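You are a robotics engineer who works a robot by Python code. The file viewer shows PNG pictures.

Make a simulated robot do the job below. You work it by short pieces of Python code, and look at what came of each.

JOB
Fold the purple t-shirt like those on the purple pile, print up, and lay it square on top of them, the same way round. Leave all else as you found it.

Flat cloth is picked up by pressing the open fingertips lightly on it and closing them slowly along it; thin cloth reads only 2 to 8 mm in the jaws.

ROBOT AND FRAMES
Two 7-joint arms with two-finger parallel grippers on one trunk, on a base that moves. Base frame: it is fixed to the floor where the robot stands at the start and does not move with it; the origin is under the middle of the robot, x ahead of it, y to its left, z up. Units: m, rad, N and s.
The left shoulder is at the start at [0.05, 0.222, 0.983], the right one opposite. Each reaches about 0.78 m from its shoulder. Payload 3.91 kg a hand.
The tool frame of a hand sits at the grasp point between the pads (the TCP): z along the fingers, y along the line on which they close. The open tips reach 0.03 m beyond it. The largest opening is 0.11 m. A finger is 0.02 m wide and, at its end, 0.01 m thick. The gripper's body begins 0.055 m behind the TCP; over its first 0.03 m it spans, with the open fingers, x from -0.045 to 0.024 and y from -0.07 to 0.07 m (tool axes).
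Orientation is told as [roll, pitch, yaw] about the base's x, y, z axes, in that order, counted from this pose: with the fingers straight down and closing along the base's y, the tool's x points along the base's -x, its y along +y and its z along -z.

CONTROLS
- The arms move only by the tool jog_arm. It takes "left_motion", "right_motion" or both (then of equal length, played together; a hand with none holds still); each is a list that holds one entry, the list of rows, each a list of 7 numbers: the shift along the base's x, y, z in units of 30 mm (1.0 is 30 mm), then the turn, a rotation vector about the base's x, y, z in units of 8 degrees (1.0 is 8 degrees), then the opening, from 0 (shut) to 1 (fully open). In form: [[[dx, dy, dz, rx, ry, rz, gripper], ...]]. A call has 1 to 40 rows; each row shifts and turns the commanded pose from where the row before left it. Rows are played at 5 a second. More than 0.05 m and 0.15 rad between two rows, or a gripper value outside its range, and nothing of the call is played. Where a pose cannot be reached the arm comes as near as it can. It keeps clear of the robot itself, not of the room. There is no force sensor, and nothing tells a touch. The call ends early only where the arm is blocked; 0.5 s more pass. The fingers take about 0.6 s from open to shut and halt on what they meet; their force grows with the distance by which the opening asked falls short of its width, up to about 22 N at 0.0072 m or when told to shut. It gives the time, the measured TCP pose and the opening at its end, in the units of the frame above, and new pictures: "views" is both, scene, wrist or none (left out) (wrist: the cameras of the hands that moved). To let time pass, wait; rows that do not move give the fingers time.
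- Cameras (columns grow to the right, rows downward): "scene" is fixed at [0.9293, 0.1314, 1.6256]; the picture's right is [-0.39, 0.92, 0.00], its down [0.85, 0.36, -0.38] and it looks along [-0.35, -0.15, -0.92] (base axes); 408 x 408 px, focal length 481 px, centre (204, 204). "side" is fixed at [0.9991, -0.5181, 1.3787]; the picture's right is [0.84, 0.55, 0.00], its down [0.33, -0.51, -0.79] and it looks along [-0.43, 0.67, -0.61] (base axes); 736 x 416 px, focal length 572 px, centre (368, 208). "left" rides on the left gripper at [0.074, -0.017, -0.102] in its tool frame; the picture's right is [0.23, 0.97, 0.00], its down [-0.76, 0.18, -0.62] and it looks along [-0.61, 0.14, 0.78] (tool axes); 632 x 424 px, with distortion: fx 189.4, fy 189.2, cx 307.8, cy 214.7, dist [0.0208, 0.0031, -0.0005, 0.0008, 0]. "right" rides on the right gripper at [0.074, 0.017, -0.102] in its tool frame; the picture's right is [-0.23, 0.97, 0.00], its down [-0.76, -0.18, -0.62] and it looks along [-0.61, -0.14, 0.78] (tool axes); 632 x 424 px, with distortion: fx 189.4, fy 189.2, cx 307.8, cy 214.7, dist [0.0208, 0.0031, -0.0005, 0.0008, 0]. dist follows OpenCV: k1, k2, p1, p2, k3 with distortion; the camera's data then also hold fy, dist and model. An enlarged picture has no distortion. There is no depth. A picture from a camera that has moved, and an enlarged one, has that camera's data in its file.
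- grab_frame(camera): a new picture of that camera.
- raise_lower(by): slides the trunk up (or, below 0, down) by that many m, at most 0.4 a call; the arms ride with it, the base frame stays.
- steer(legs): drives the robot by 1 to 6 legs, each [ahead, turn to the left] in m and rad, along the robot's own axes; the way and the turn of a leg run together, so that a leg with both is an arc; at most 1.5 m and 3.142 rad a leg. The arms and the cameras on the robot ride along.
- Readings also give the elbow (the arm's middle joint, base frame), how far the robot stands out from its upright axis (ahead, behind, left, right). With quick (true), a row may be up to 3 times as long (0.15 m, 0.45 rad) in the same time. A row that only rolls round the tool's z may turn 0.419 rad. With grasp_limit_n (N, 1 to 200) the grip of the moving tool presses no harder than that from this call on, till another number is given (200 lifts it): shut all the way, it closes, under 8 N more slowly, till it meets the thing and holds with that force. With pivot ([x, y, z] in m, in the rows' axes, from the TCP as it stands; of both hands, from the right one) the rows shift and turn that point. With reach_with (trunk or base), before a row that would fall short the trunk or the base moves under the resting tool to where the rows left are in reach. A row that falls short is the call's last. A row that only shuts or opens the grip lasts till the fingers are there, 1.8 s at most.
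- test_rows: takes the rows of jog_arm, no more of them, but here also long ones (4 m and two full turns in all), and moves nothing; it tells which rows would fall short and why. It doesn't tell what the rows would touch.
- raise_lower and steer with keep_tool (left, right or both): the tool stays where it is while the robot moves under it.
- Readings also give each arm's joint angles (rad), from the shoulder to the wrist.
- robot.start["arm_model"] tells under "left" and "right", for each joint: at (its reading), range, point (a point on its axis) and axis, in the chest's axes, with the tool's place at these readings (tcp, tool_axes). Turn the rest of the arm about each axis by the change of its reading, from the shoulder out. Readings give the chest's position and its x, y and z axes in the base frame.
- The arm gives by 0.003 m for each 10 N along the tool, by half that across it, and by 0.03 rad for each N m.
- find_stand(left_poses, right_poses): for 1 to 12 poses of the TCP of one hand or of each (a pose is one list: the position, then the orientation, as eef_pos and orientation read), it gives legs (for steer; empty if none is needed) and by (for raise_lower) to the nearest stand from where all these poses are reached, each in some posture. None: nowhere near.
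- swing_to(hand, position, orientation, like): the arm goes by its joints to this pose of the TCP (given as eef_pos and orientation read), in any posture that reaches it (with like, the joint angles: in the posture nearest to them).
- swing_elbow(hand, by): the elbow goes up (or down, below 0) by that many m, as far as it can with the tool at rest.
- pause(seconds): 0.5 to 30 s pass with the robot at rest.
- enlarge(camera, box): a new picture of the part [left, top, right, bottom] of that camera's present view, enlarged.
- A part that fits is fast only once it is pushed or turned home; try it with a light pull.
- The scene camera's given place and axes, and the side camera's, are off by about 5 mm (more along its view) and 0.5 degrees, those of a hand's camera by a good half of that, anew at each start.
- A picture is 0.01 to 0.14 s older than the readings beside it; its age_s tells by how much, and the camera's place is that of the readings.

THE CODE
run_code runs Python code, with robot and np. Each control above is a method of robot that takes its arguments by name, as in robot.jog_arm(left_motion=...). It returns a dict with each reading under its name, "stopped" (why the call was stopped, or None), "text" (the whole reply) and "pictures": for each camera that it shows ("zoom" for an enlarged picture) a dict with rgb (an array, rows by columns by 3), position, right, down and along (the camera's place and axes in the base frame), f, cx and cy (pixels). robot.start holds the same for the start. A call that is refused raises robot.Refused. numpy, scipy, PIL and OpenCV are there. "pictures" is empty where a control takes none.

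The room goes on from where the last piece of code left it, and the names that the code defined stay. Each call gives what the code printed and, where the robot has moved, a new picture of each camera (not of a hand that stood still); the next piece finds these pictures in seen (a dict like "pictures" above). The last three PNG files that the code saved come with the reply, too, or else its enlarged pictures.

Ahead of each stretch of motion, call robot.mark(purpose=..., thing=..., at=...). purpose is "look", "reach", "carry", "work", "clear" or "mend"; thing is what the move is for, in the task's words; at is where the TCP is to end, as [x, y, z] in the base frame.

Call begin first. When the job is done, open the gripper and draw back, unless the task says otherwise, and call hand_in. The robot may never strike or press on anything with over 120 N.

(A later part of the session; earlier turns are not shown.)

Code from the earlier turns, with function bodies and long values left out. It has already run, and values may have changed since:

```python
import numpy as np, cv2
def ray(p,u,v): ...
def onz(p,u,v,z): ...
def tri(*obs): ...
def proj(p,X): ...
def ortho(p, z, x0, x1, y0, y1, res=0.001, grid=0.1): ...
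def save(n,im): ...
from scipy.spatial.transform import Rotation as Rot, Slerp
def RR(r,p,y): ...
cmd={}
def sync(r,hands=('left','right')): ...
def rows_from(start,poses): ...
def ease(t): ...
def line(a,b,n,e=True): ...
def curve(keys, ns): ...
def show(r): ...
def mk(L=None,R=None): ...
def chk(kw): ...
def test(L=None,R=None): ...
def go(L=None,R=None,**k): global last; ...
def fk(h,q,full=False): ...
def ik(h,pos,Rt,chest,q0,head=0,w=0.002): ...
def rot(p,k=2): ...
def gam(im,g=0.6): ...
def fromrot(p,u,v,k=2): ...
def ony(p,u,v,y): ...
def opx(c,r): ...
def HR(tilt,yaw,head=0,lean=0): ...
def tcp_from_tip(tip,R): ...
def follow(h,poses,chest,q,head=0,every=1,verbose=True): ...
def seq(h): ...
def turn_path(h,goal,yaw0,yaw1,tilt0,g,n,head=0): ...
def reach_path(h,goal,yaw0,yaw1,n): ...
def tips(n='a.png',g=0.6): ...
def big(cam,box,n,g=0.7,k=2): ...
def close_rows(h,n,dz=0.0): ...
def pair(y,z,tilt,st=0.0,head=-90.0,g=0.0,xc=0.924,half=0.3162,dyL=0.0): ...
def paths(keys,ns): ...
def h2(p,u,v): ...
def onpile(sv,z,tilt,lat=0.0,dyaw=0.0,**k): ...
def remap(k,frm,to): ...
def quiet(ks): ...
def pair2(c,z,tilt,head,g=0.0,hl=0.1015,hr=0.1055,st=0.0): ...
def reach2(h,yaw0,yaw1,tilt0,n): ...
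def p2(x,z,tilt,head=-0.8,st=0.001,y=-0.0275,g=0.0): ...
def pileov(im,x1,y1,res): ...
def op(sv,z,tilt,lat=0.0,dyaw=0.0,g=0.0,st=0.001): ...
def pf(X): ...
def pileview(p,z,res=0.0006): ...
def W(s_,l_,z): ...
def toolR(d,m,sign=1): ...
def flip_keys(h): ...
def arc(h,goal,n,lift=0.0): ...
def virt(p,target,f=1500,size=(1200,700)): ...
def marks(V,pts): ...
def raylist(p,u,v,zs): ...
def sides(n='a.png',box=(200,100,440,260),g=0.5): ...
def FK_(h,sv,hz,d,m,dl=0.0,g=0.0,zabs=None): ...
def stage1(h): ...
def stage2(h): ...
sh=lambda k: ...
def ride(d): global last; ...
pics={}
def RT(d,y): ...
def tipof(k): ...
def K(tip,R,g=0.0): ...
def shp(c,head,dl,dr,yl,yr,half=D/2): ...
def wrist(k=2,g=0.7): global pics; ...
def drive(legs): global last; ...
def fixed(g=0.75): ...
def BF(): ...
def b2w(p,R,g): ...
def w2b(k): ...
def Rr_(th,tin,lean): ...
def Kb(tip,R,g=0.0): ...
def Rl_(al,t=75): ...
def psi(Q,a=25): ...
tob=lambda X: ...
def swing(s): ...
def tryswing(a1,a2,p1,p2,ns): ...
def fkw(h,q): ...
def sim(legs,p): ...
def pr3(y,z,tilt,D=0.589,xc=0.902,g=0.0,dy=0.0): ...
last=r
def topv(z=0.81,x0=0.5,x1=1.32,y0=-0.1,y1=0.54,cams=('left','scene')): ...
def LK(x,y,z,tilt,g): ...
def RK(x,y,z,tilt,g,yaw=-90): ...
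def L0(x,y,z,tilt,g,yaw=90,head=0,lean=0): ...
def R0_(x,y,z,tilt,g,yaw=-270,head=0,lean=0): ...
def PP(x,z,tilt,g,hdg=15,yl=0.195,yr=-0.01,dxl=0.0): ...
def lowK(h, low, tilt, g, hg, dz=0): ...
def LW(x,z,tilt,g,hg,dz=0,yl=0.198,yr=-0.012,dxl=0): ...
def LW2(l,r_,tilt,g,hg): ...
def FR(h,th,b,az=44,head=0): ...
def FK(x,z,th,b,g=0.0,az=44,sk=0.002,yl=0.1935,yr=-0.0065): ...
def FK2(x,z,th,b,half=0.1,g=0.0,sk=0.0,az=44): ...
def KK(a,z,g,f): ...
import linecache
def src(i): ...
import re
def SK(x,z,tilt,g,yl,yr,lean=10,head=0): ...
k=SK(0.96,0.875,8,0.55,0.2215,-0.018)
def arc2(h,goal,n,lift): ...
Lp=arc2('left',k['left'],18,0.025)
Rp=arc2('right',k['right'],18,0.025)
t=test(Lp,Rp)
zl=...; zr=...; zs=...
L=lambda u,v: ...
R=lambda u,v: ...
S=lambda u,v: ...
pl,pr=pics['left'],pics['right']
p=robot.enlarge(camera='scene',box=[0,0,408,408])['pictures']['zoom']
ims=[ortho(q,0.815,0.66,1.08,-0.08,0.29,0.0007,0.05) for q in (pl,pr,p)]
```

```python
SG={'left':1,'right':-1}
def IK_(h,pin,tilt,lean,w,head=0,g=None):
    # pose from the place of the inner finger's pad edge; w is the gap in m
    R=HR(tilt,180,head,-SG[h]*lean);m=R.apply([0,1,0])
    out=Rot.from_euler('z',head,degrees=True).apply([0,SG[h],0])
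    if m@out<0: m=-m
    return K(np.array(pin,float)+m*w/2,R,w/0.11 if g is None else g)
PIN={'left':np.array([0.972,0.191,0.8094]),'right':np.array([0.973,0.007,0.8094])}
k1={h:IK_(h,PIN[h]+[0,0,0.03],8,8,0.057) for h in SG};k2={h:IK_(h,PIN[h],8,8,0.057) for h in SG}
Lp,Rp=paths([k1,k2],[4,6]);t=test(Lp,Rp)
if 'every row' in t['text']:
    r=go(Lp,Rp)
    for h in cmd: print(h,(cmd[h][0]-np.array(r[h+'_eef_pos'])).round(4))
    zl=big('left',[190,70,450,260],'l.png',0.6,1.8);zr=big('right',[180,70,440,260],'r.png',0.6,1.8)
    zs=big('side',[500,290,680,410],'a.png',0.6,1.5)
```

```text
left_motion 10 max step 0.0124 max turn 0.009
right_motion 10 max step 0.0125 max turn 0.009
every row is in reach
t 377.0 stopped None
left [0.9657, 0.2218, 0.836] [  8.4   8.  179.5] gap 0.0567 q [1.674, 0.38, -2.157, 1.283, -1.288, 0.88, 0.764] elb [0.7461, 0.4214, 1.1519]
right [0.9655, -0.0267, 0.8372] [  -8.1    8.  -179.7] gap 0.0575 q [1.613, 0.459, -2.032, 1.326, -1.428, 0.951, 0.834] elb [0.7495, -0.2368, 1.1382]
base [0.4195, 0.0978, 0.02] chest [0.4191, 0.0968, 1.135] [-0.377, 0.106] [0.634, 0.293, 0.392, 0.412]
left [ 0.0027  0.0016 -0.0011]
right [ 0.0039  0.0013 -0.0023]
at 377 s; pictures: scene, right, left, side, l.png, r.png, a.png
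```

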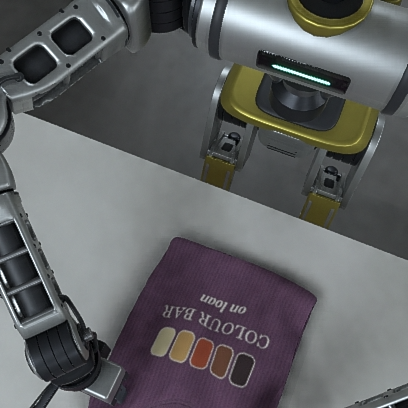

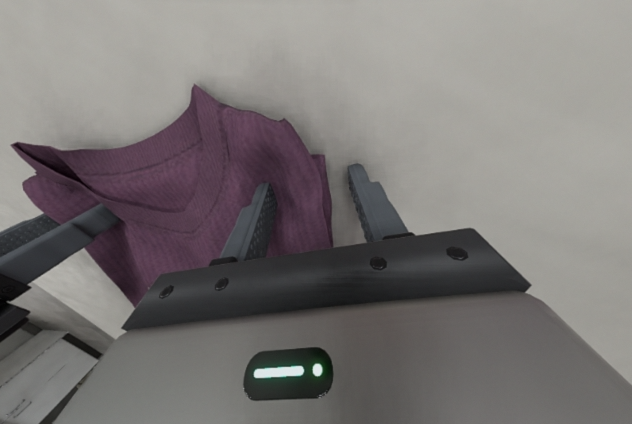

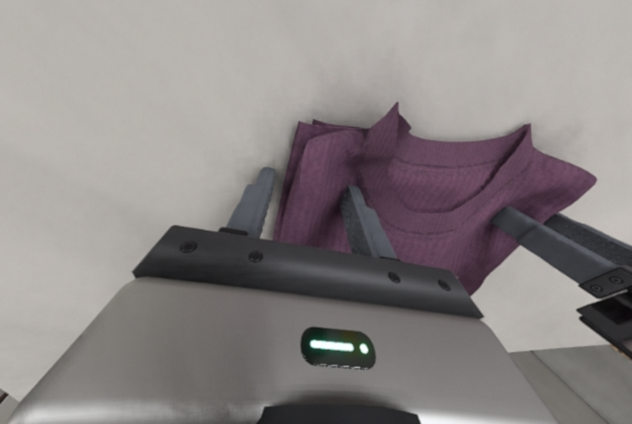

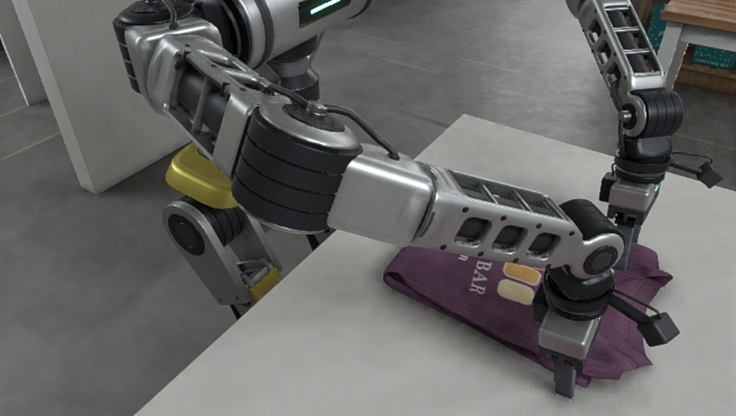

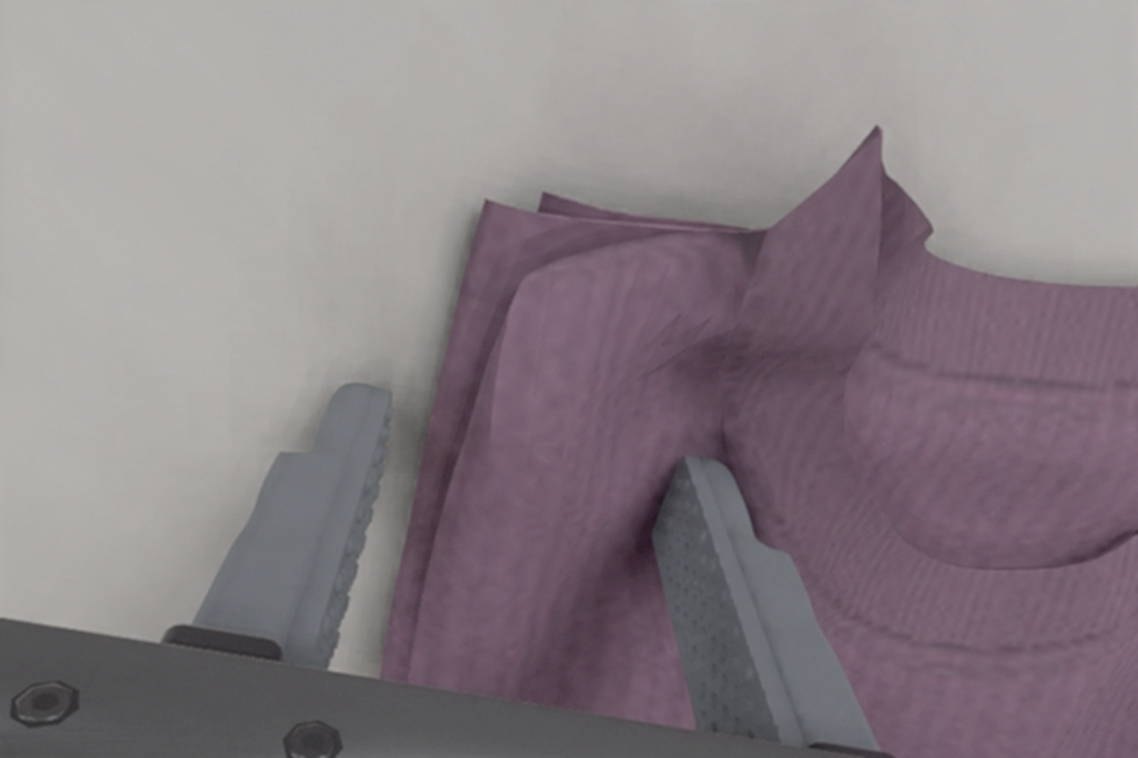

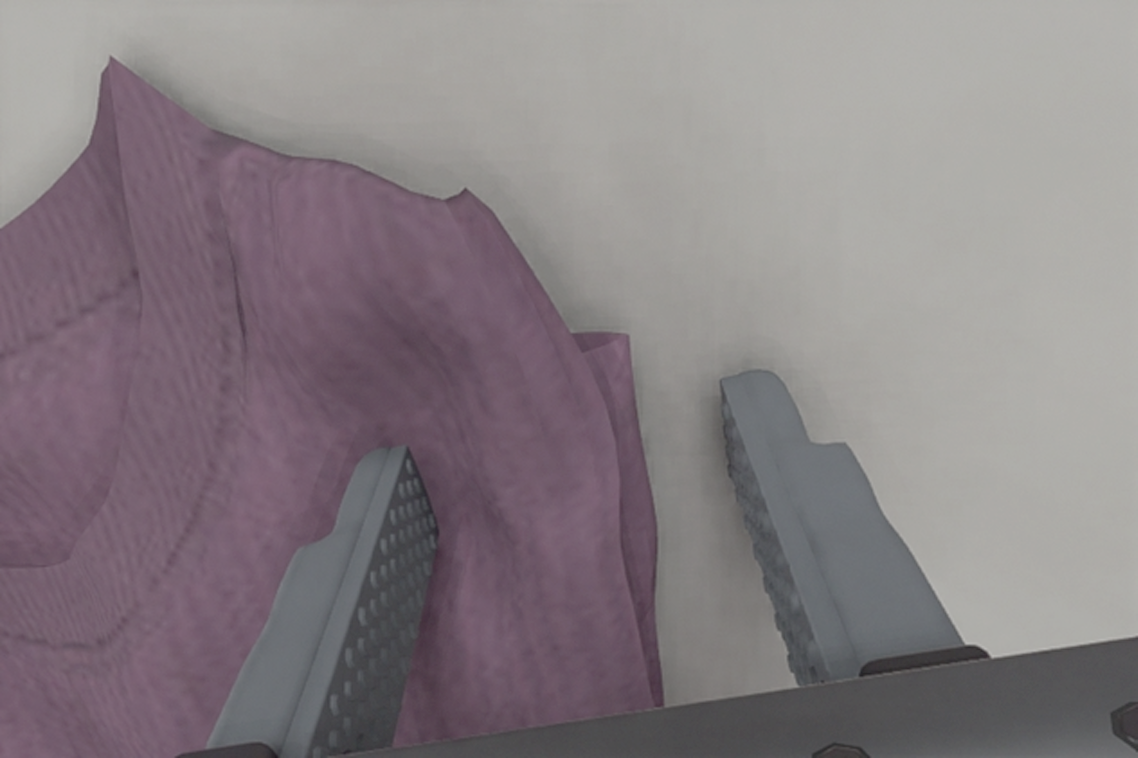

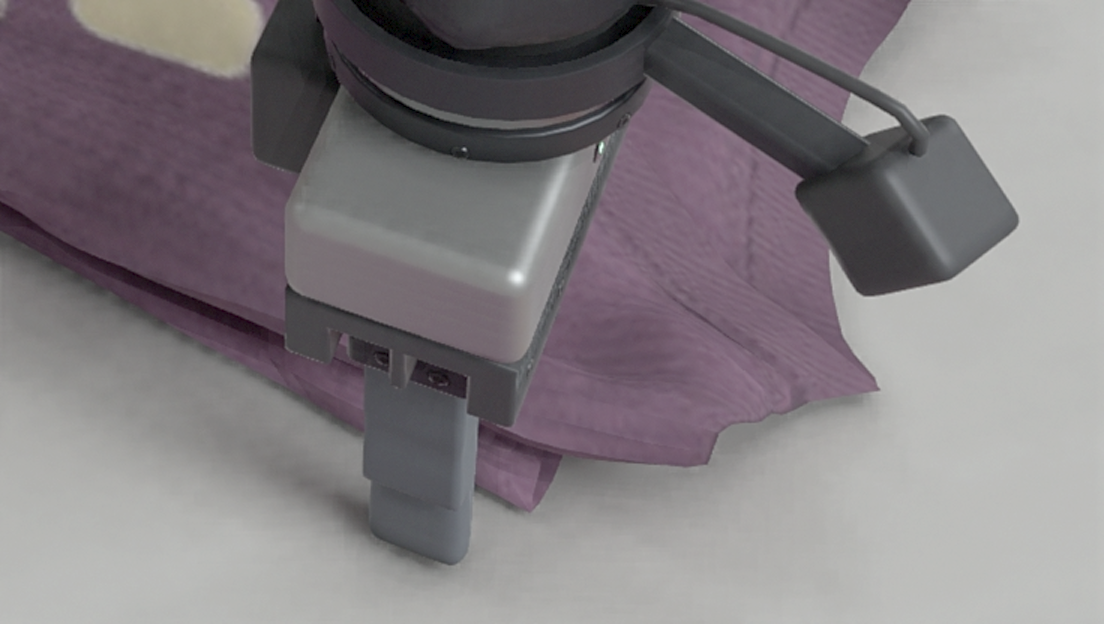

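```python
def cl(h,w,g=None): return IK_(h,PIN[h],8,min(18,np.degrees(np.arcsin(0.0093/(w+0.01)))),w,0,g)
ws=np.linspace(0.057,0.029,8)[1:]
Lp=[cl('left',w) for w in ws];Rp=[cl('right',w) for w in ws];t=test(Lp,Rp)
if 'every row' in t['text']:
    r=go(Lp,Rp)
    for h in cmd: print(h,(cmd[h][0]-np.array(r[h+'_eef_pos'])).round(4))
    zl=big('left',[220,90,420,240],'l.png',0.6,1.6);zr=big('right',[210,90,410,240],'r.png',0.6,1.6)
    zs=big('side',[500,290,680,410],'a.png',0.6,1.5)
```

```text
left_motion 7 max step 0.0018 max turn 0.023
right_motion 7 max step 0.0018 max turn 0.023
every row is in reach
t 378.9 stopped None
left [0.9652, 0.2123, 0.837] [ 13.9   8.5 179.7] gap 0.0285 q [1.642, 0.415, -2.108, 1.293, -1.255, 0.831, 0.712] elb [0.7414, 0.4289, 1.144]
right [0.9664, -0.0141, 0.8364] [-13.6   8.  179.9] gap 0.0281 q [1.576, 0.482, -1.983, 1.323, -1.382, 0.908, 0.777] elb [0.7437, -0.242, 1.1291]
base [0.4195, 0.0978, 0.02] chest [0.4192, 0.0966, 1.1348] [-0.377, 0.106] [0.633, 0.293, 0.401, 0.417]
left [ 0.0032 -0.0001 -0.0022]
right [ 0.003  -0.0001 -0.0016]
at 379 s; pictures: scene, right, left, side, l.png, r.png, a.png
```

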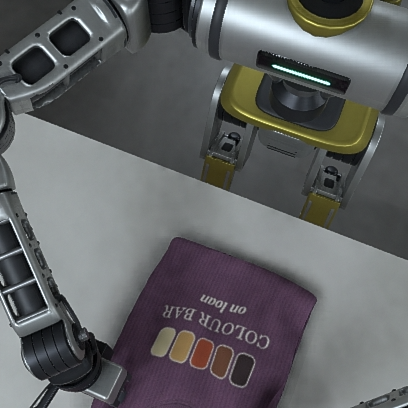

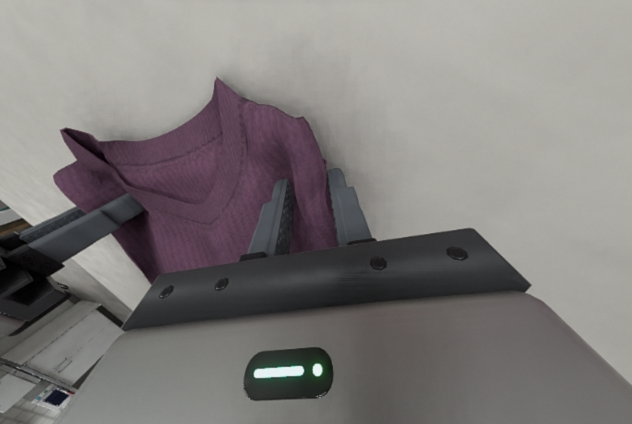

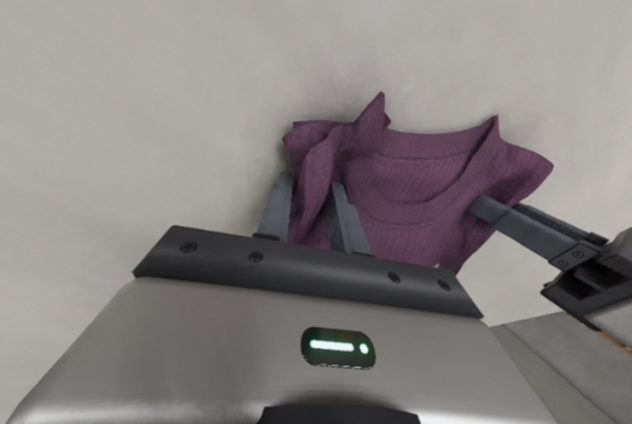

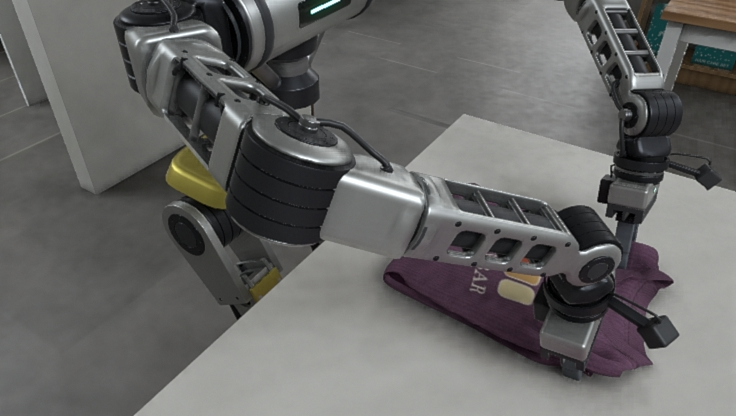

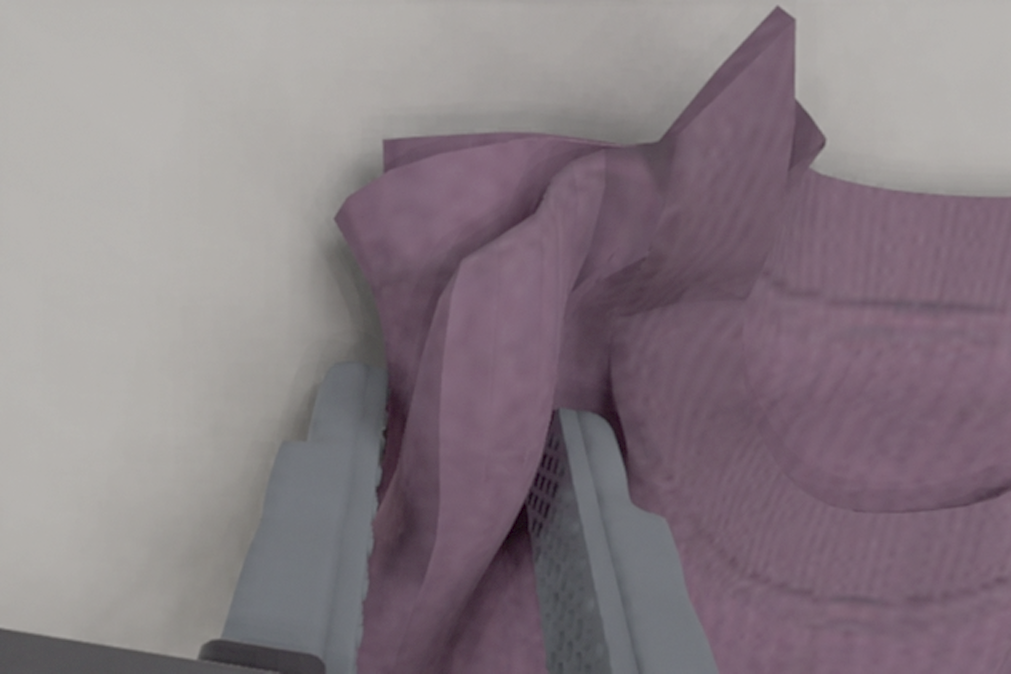

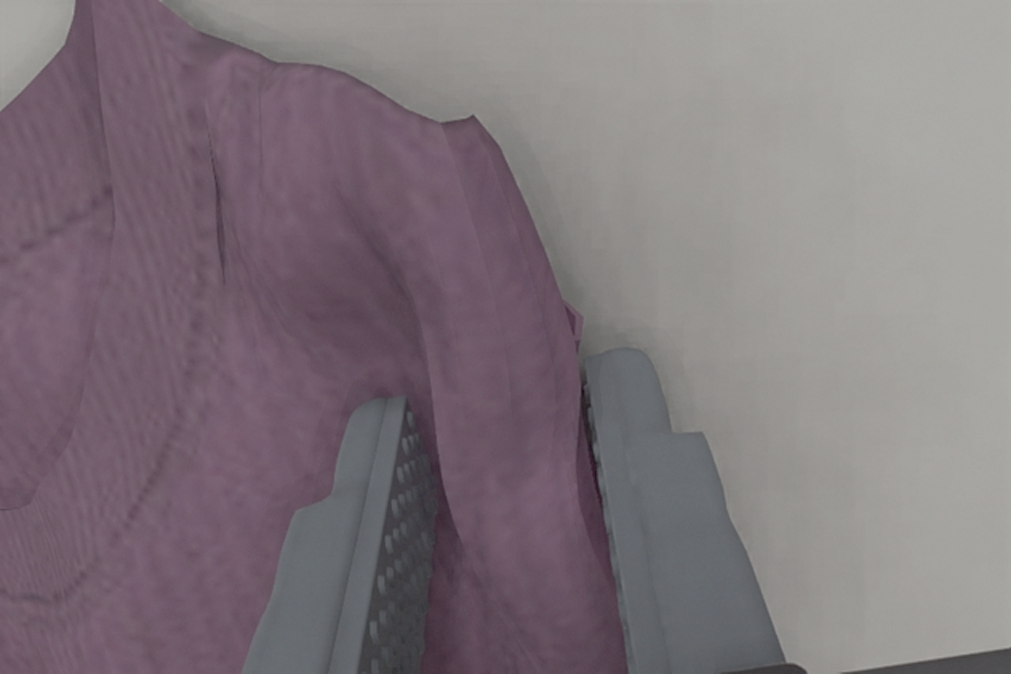

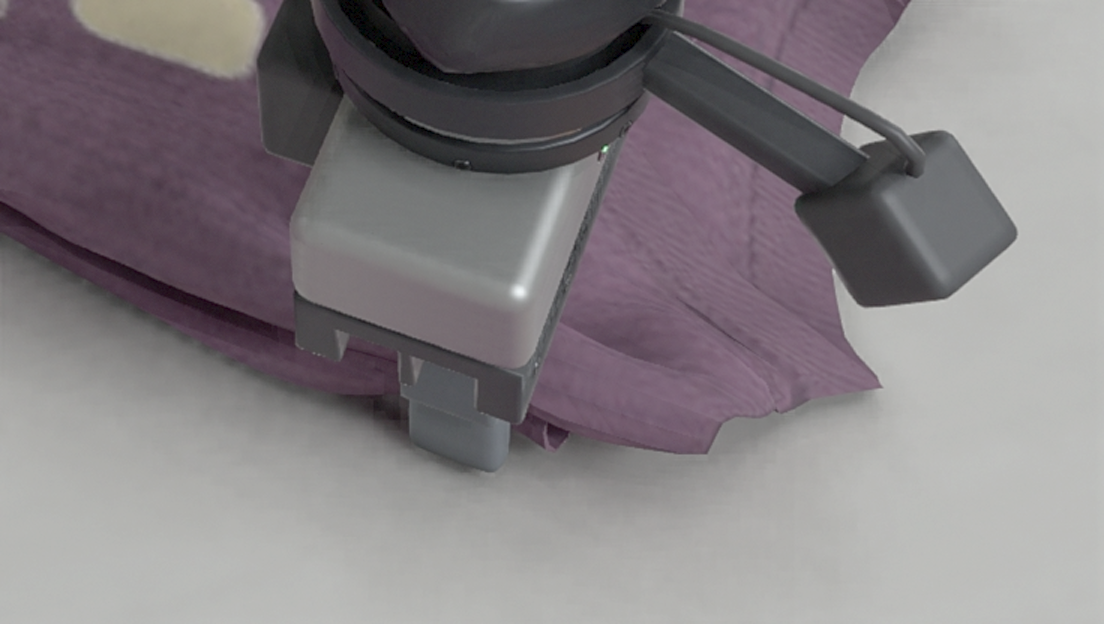

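```python
seq=[(0.025,None),(0.021,None),(0.017,None),(0.013,None),(0.010,0.08),(0.009,0.03),(0.009,0.0),(0.009,0.0)]
Lp=[cl('left',*a) for a in seq];Rp=[cl('right',*a) for a in seq];t=test(Lp,Rp)
if 'every row' in t['text']:
    r=go(Lp,Rp)
    for h in cmd: print(h,(cmd[h][0]-np.array(r[h+'_eef_pos'])).round(4),tipof(cmd[h]).round(4))
    zl=big('left',[220,90,420,240],'l.png',0.6,1.6);zr=big('right',[210,90,410,240],'r.png',0.6,1.6)
    zs=big('side',[500,290,680,410],'a.png',0.6,1.5)
```

```text
left_motion 8 max step 0.002 max turn 0.036
right_motion 8 max step 0.002 max turn 0.036
every row is in reach
t 381.0 stopped None
left [0.9658, 0.2037, 0.8419] [ 18.6   8.3 179.9] gap 0.008 q [1.611, 0.443, -2.061, 1.29, -1.21, 0.808, 0.651] elb [0.7399, 0.4346, 1.1373]
right [0.9656, -0.0068, 0.8376] [ -17.9    7.9 -180. ] gap 0.0082 q [1.548, 0.501, -1.944, 1.319, -1.344, 0.878, 0.724] elb [0.7423, -0.2468, 1.121]
base [0.4195, 0.0978, 0.02] chest [0.4179, 0.0962, 1.135] [-0.377, 0.106] [0.634, 0.293, 0.408, 0.421]
left [ 0.0024  0.0009 -0.0056] [0.9722 0.1953 0.808 ]
right [ 0.0036  0.0002 -0.0013] [0.9732 0.0027 0.808 ]
at 381 s; pictures: scene, right, left, side, l.png, r.png, a.png
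```

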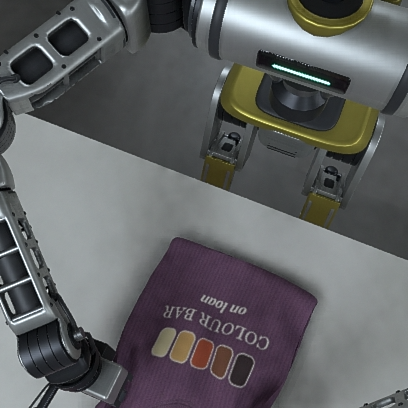

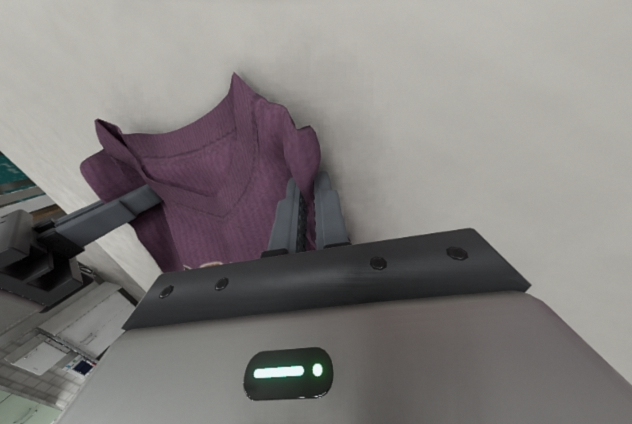

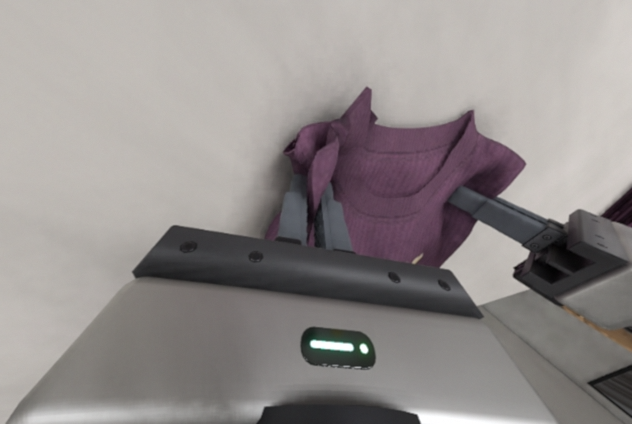

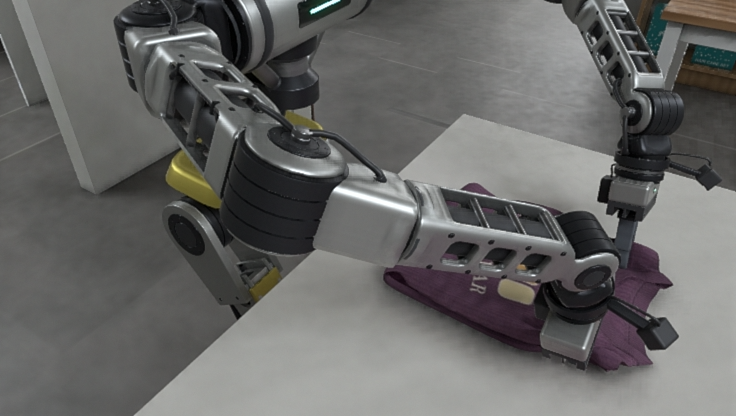

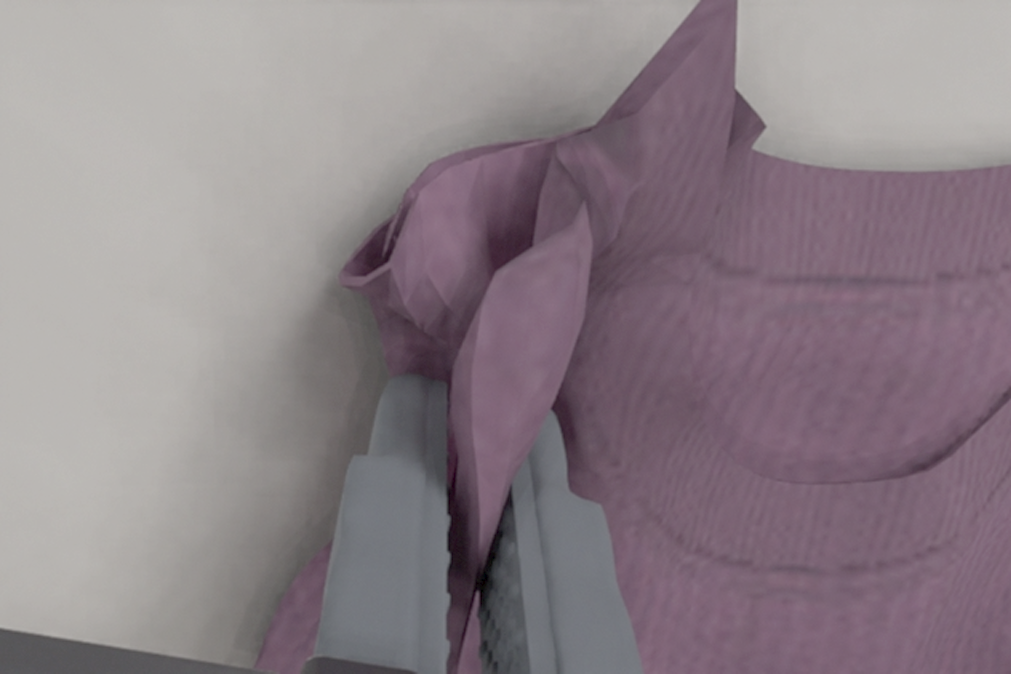

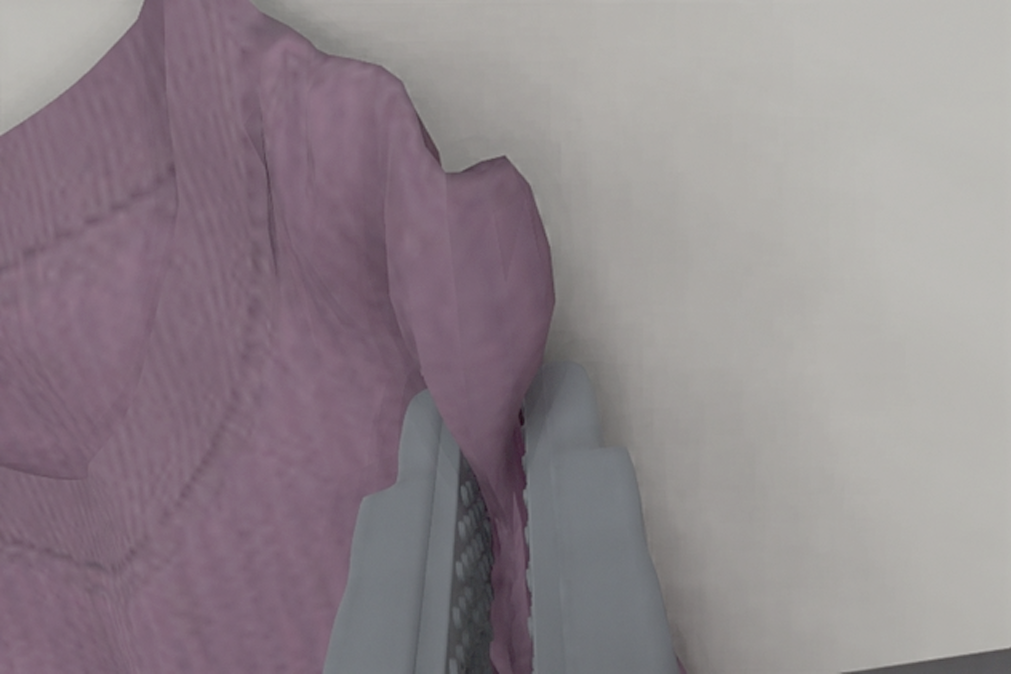

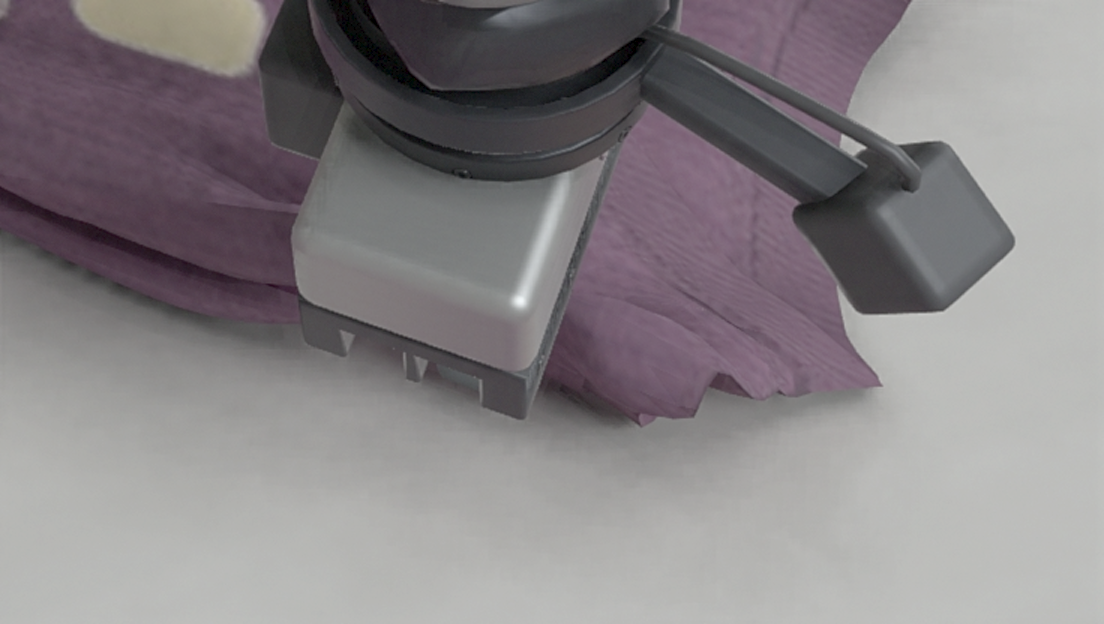

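```python
HALF=0.0963;YC=0.099
def CK(c,z,tilt,head=0.0,half=HALF,lean=18,g=0.0,dz=0.0,sk=0.0):
    Rz=Rot.from_euler('z',head,degrees=True)
    return {h:K(np.r_[c,z+SG[h]*dz]+Rz.apply([SG[h]*sk,SG[h]*half,0]),HR(tilt,180,head,-SG[h]*lean),g) for h in SG}
up=[CK([0.967,YC],0.865,20,dz=0.002),CK([0.935,YC],0.95,36),CK([0.88,YC],1.05,50),CK([0.86,YC],1.12,55),CK([0.86,YC],1.175,55)]
LU,RU=paths(up,[7,7,8,6,5]);t=test(LU,RU)
if 'every row' in t['text']:
    robot.mark(purpose='carry',thing='folded purple t-shirt, onto the purple pile',at=[1.09,-0.61,0.895])
    r=go(LU[:8],RU[:8])
    zl=big('left',[200,60,520,260],'l.png',0.6,1.6);zr=big('right',[90,50,410,250],'r.png',0.6,1.6)
    zs=big('side',[460,240,700,416],'a.png',0.6,1.6)
```

```text
left_motion 33 max step 0.0148 max turn 0.04
right_motion 33 max step 0.0147 max turn 0.04
every row is in reach
t 383.1 stopped None
left [0.9512, 0.2039, 0.9032] [ 18.4  22.7 179.7] gap 0.0077 q [1.845, 0.555, -2.169, 1.66, -1.562, 0.63, 1.037] elb [0.7156, 0.4666, 1.1928]
right [0.9509, -0.0073, 0.9014] [-18.   21.9 179.8] gap 0.0081 q [1.756, 0.632, -2.042, 1.684, -1.66, 0.735, 1.072] elb [0.7201, -0.2812, 1.173]
base [0.4195, 0.0978, 0.02] chest [0.4203, 0.0961, 1.1342] [-0.377, 0.106] [0.588, 0.293, 0.438, 0.456]
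at 383 s; pictures: scene, right, left, side, l.png, r.png, a.png
```

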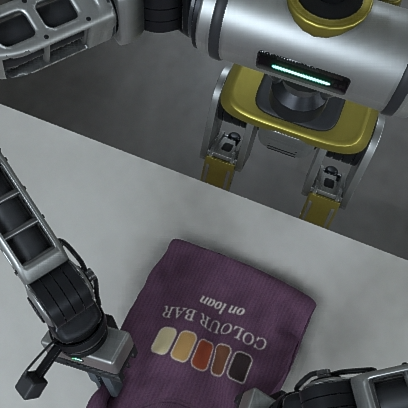

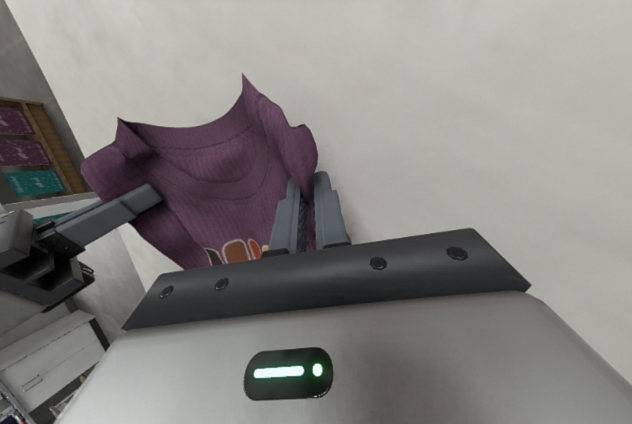

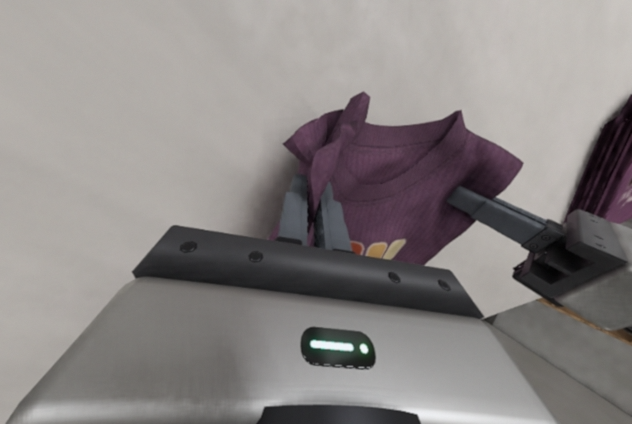

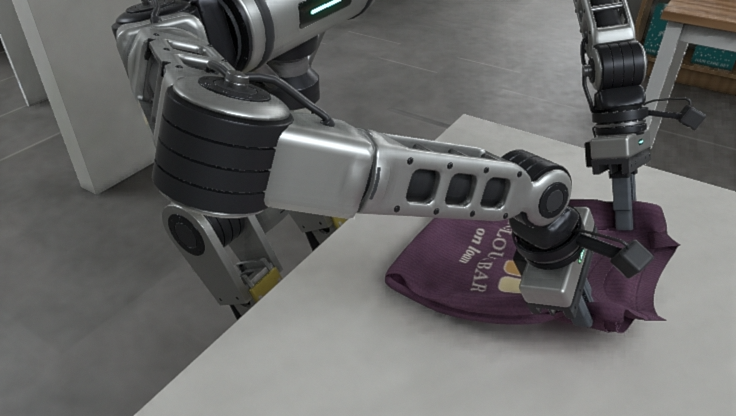

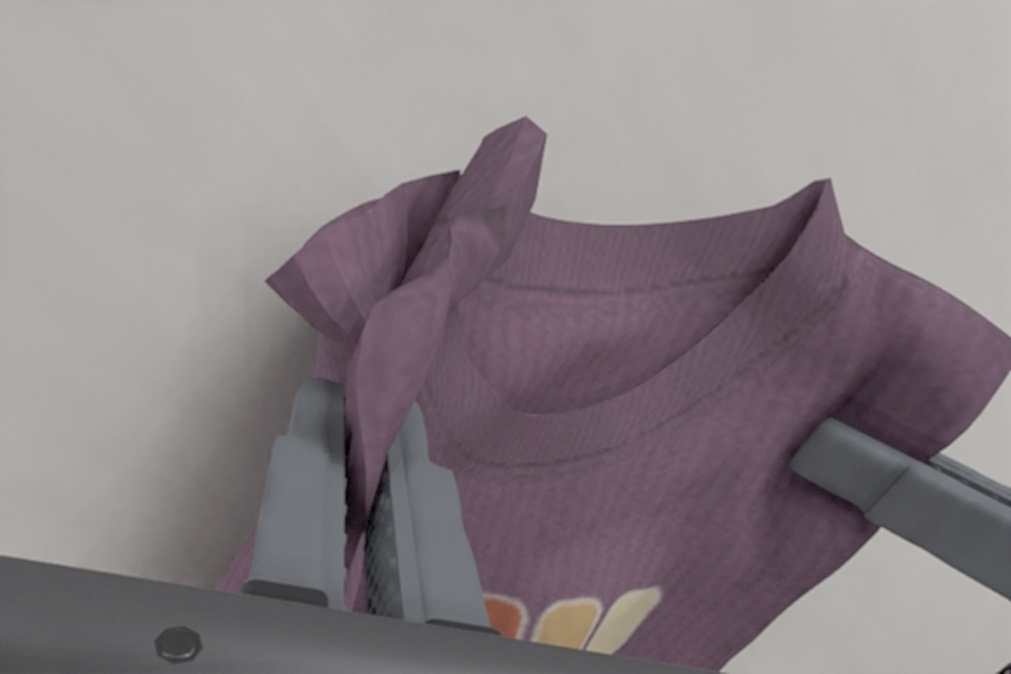

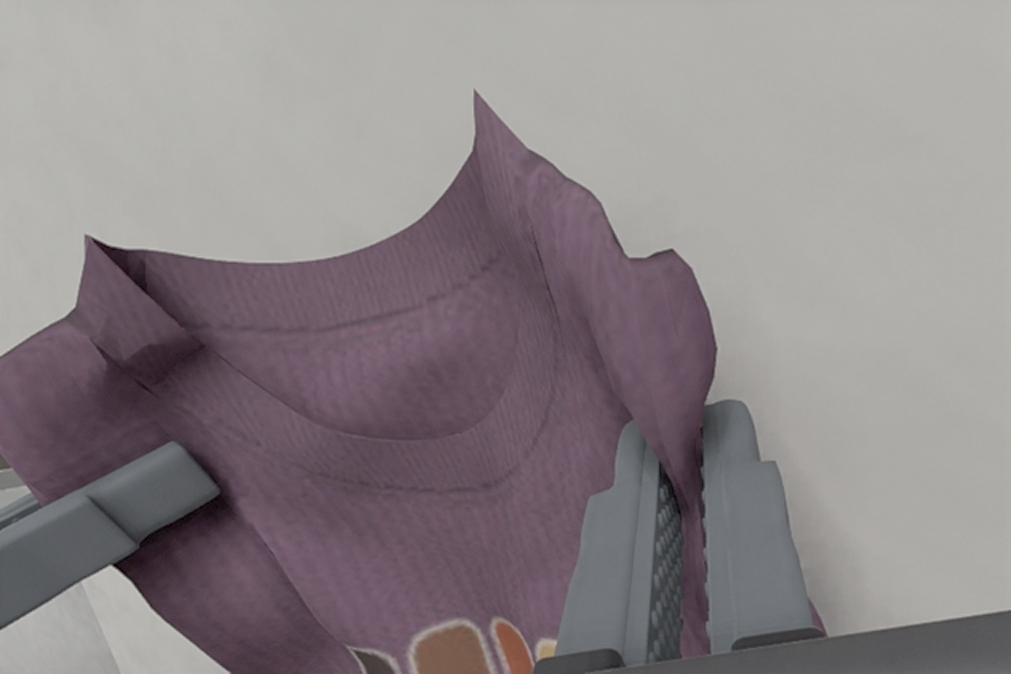

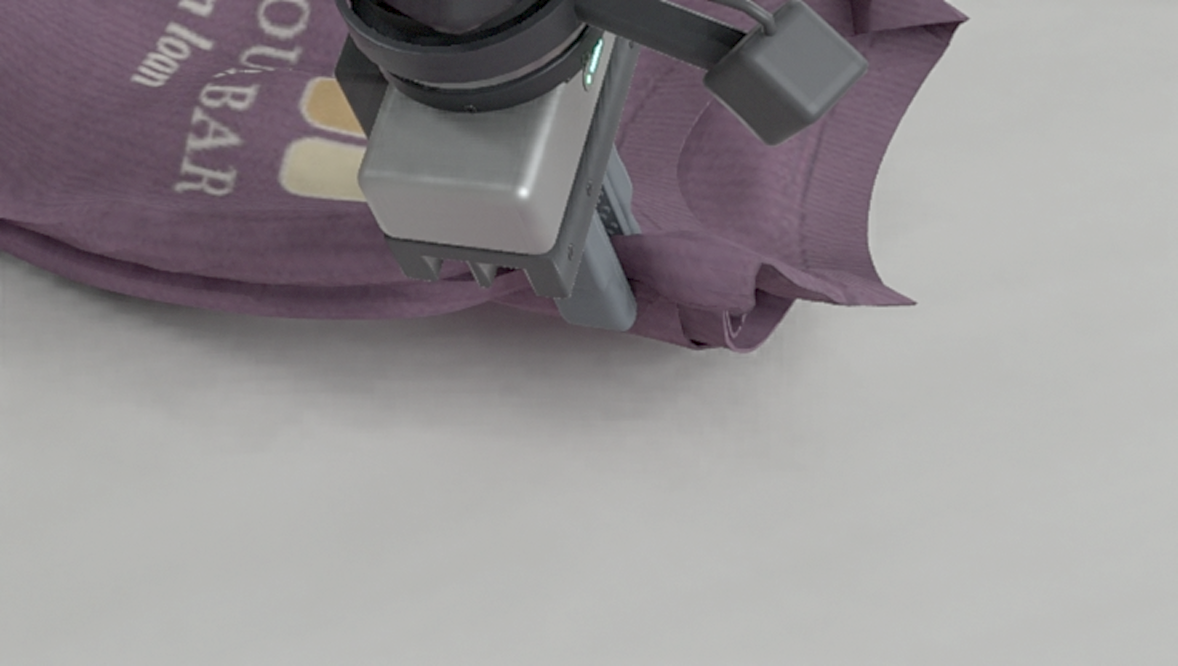

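```python
r=go(LU[8:20],RU[8:20])
zl=big('left',[180,40,540,280],'l.png',0.6,1.6);zr=big('right',[60,40,420,280],'r.png',0.6,1.6)
zs=big('side',[360,110,736,400],'a.png',0.6,1.6)
```

```text
t 386.3 stopped None
left [0.8682, 0.2043, 1.0441] [ 18.4  46.9 179.7] gap 0.0077 q [2.122, 0.834, -2.039, 2.288, -2.183, 0.885, 1.597] elb [0.6484, 0.5305, 1.2352]
right [0.8674, -0.0052, 1.0459] [ -17.6   46.2 -179.9] gap 0.0076 q [2.073, 0.86, -1.965, 2.306, -2.168, 0.974, 1.592] elb [0.6588, -0.3356, 1.2283]
base [0.4195, 0.0978, 0.02] chest [0.4186, 0.0968, 1.1339] [-0.377, 0.106] [0.482, 0.293, 0.499, 0.503]
at 387 s; pictures: scene, right, left, side, l.png, r.png, a.png
```

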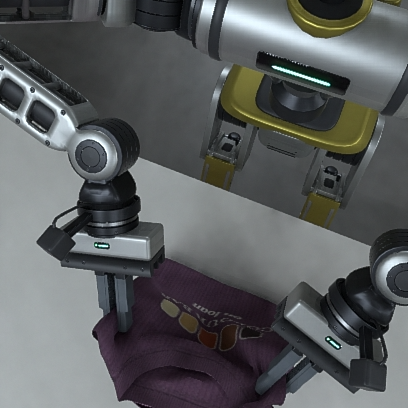

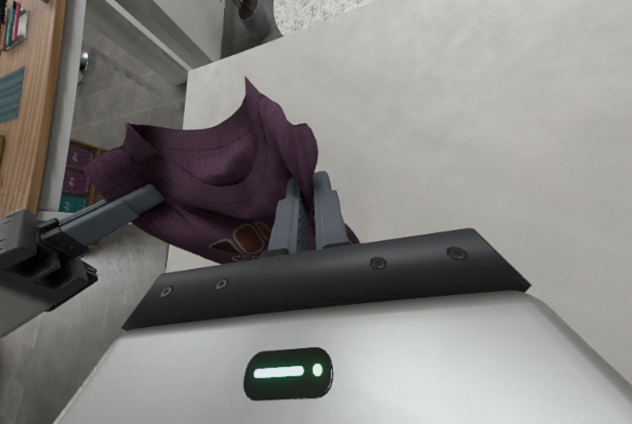

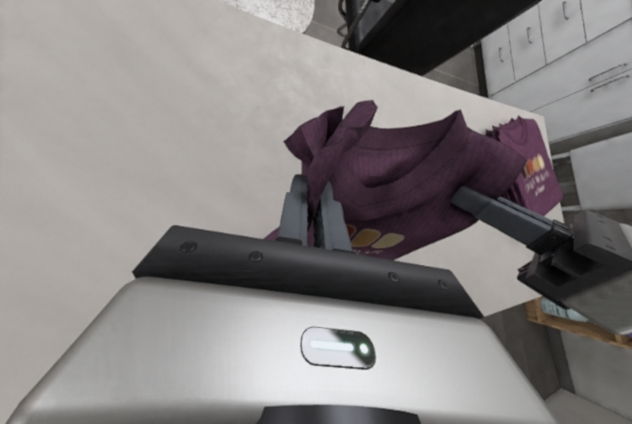

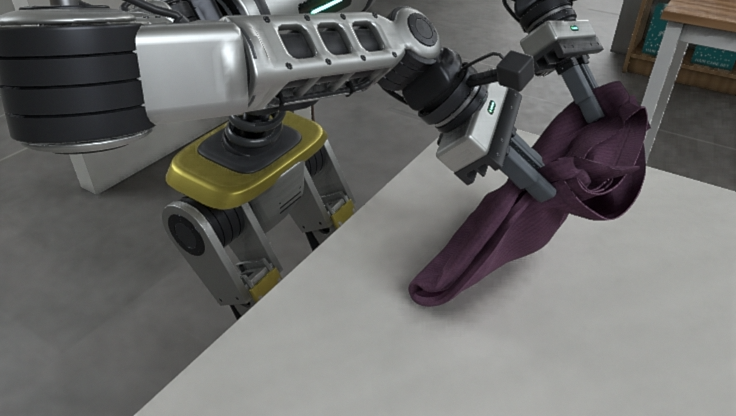

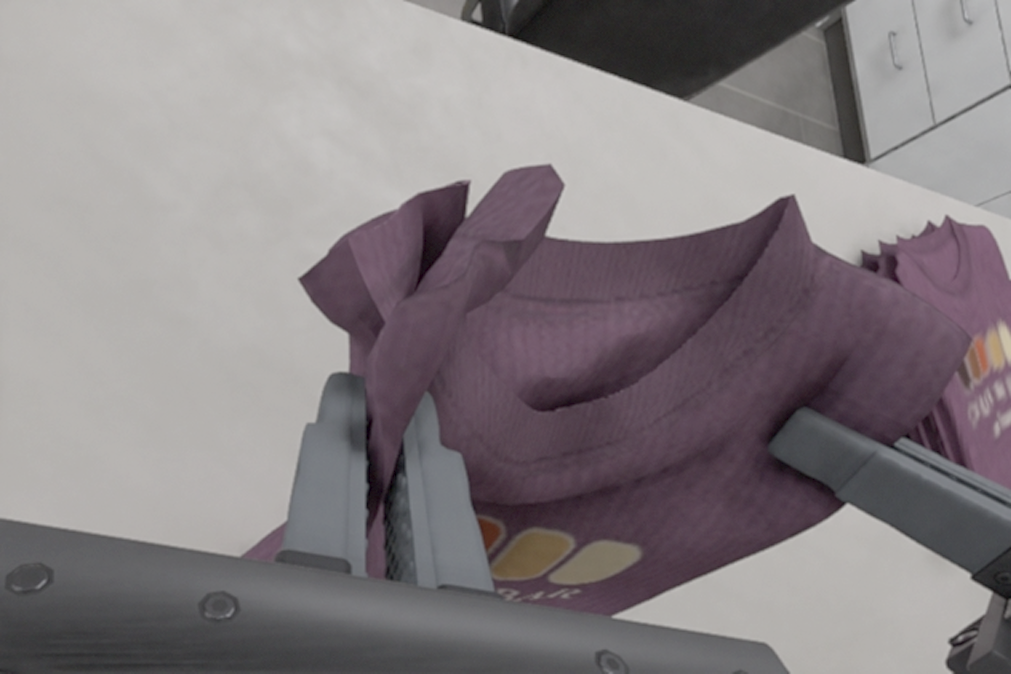

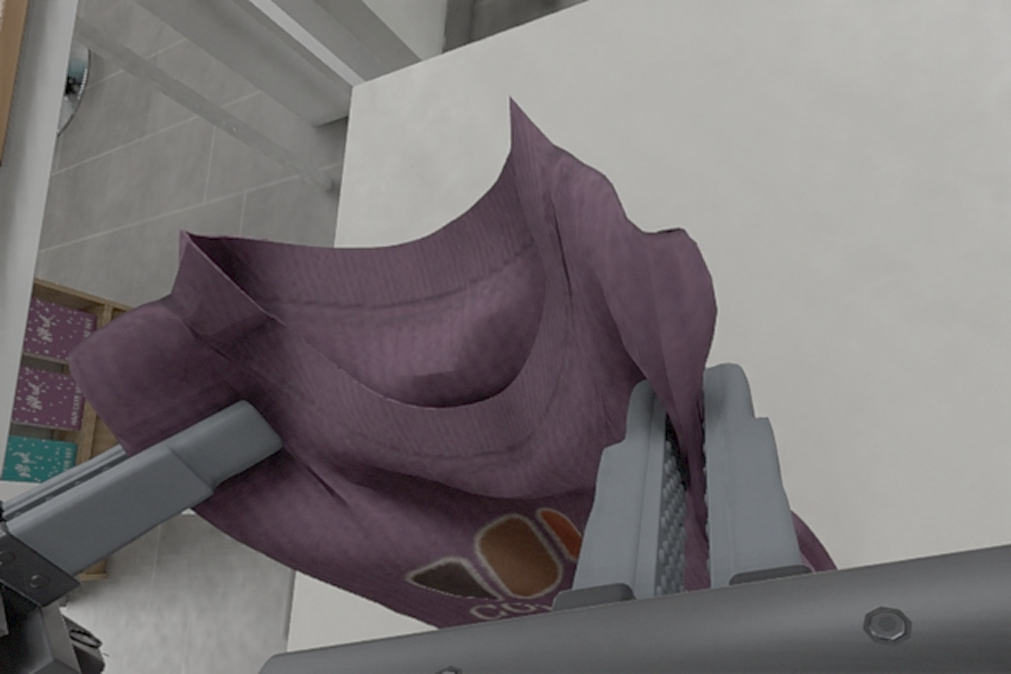

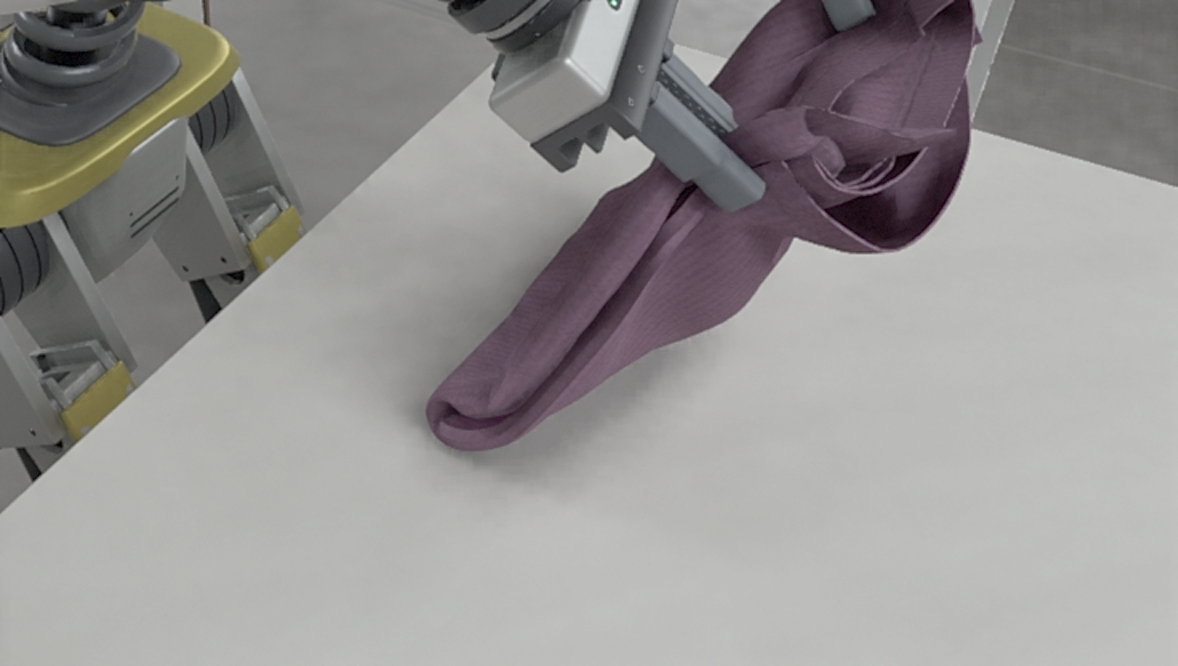

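```python
up=[CK([0.865,YC],1.10,53),CK([0.875,YC],1.165,55)]
Lp,Rp=paths(up,[7,7]);t=test(Lp,Rp)
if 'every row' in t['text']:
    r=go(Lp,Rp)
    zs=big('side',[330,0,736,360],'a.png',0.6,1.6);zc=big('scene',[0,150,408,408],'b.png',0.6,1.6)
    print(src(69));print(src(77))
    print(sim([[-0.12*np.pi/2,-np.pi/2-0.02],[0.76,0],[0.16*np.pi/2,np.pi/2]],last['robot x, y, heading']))
```

```text
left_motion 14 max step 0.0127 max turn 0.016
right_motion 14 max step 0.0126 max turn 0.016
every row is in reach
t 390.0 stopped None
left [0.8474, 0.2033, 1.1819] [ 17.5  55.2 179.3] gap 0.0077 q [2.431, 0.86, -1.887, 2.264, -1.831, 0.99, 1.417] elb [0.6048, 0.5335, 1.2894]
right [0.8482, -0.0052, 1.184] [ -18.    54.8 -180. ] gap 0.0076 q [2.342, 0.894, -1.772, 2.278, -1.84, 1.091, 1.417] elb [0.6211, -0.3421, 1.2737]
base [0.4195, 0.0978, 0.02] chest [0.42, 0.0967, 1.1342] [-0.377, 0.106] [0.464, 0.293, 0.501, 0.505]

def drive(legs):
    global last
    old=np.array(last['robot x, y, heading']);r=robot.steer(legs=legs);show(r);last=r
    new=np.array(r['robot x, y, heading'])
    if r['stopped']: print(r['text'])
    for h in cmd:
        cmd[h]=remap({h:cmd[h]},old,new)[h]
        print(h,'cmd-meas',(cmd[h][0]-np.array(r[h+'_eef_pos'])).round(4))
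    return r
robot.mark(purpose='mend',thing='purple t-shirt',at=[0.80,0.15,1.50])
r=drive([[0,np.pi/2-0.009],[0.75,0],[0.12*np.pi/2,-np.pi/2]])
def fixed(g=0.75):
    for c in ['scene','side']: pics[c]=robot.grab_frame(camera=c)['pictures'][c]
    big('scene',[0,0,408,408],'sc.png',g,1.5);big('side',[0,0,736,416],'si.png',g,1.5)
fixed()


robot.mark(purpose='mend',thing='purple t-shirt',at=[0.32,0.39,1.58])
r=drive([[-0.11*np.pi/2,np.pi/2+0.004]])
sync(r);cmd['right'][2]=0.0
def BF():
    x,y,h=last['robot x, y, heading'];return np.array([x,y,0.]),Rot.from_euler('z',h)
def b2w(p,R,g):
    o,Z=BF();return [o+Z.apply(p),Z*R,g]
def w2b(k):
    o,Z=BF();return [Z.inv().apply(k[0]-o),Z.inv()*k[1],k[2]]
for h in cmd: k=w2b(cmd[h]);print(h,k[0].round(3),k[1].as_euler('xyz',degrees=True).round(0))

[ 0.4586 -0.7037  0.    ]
at 390 s; pictures: scene, right, left, side, a.png, b.png
```

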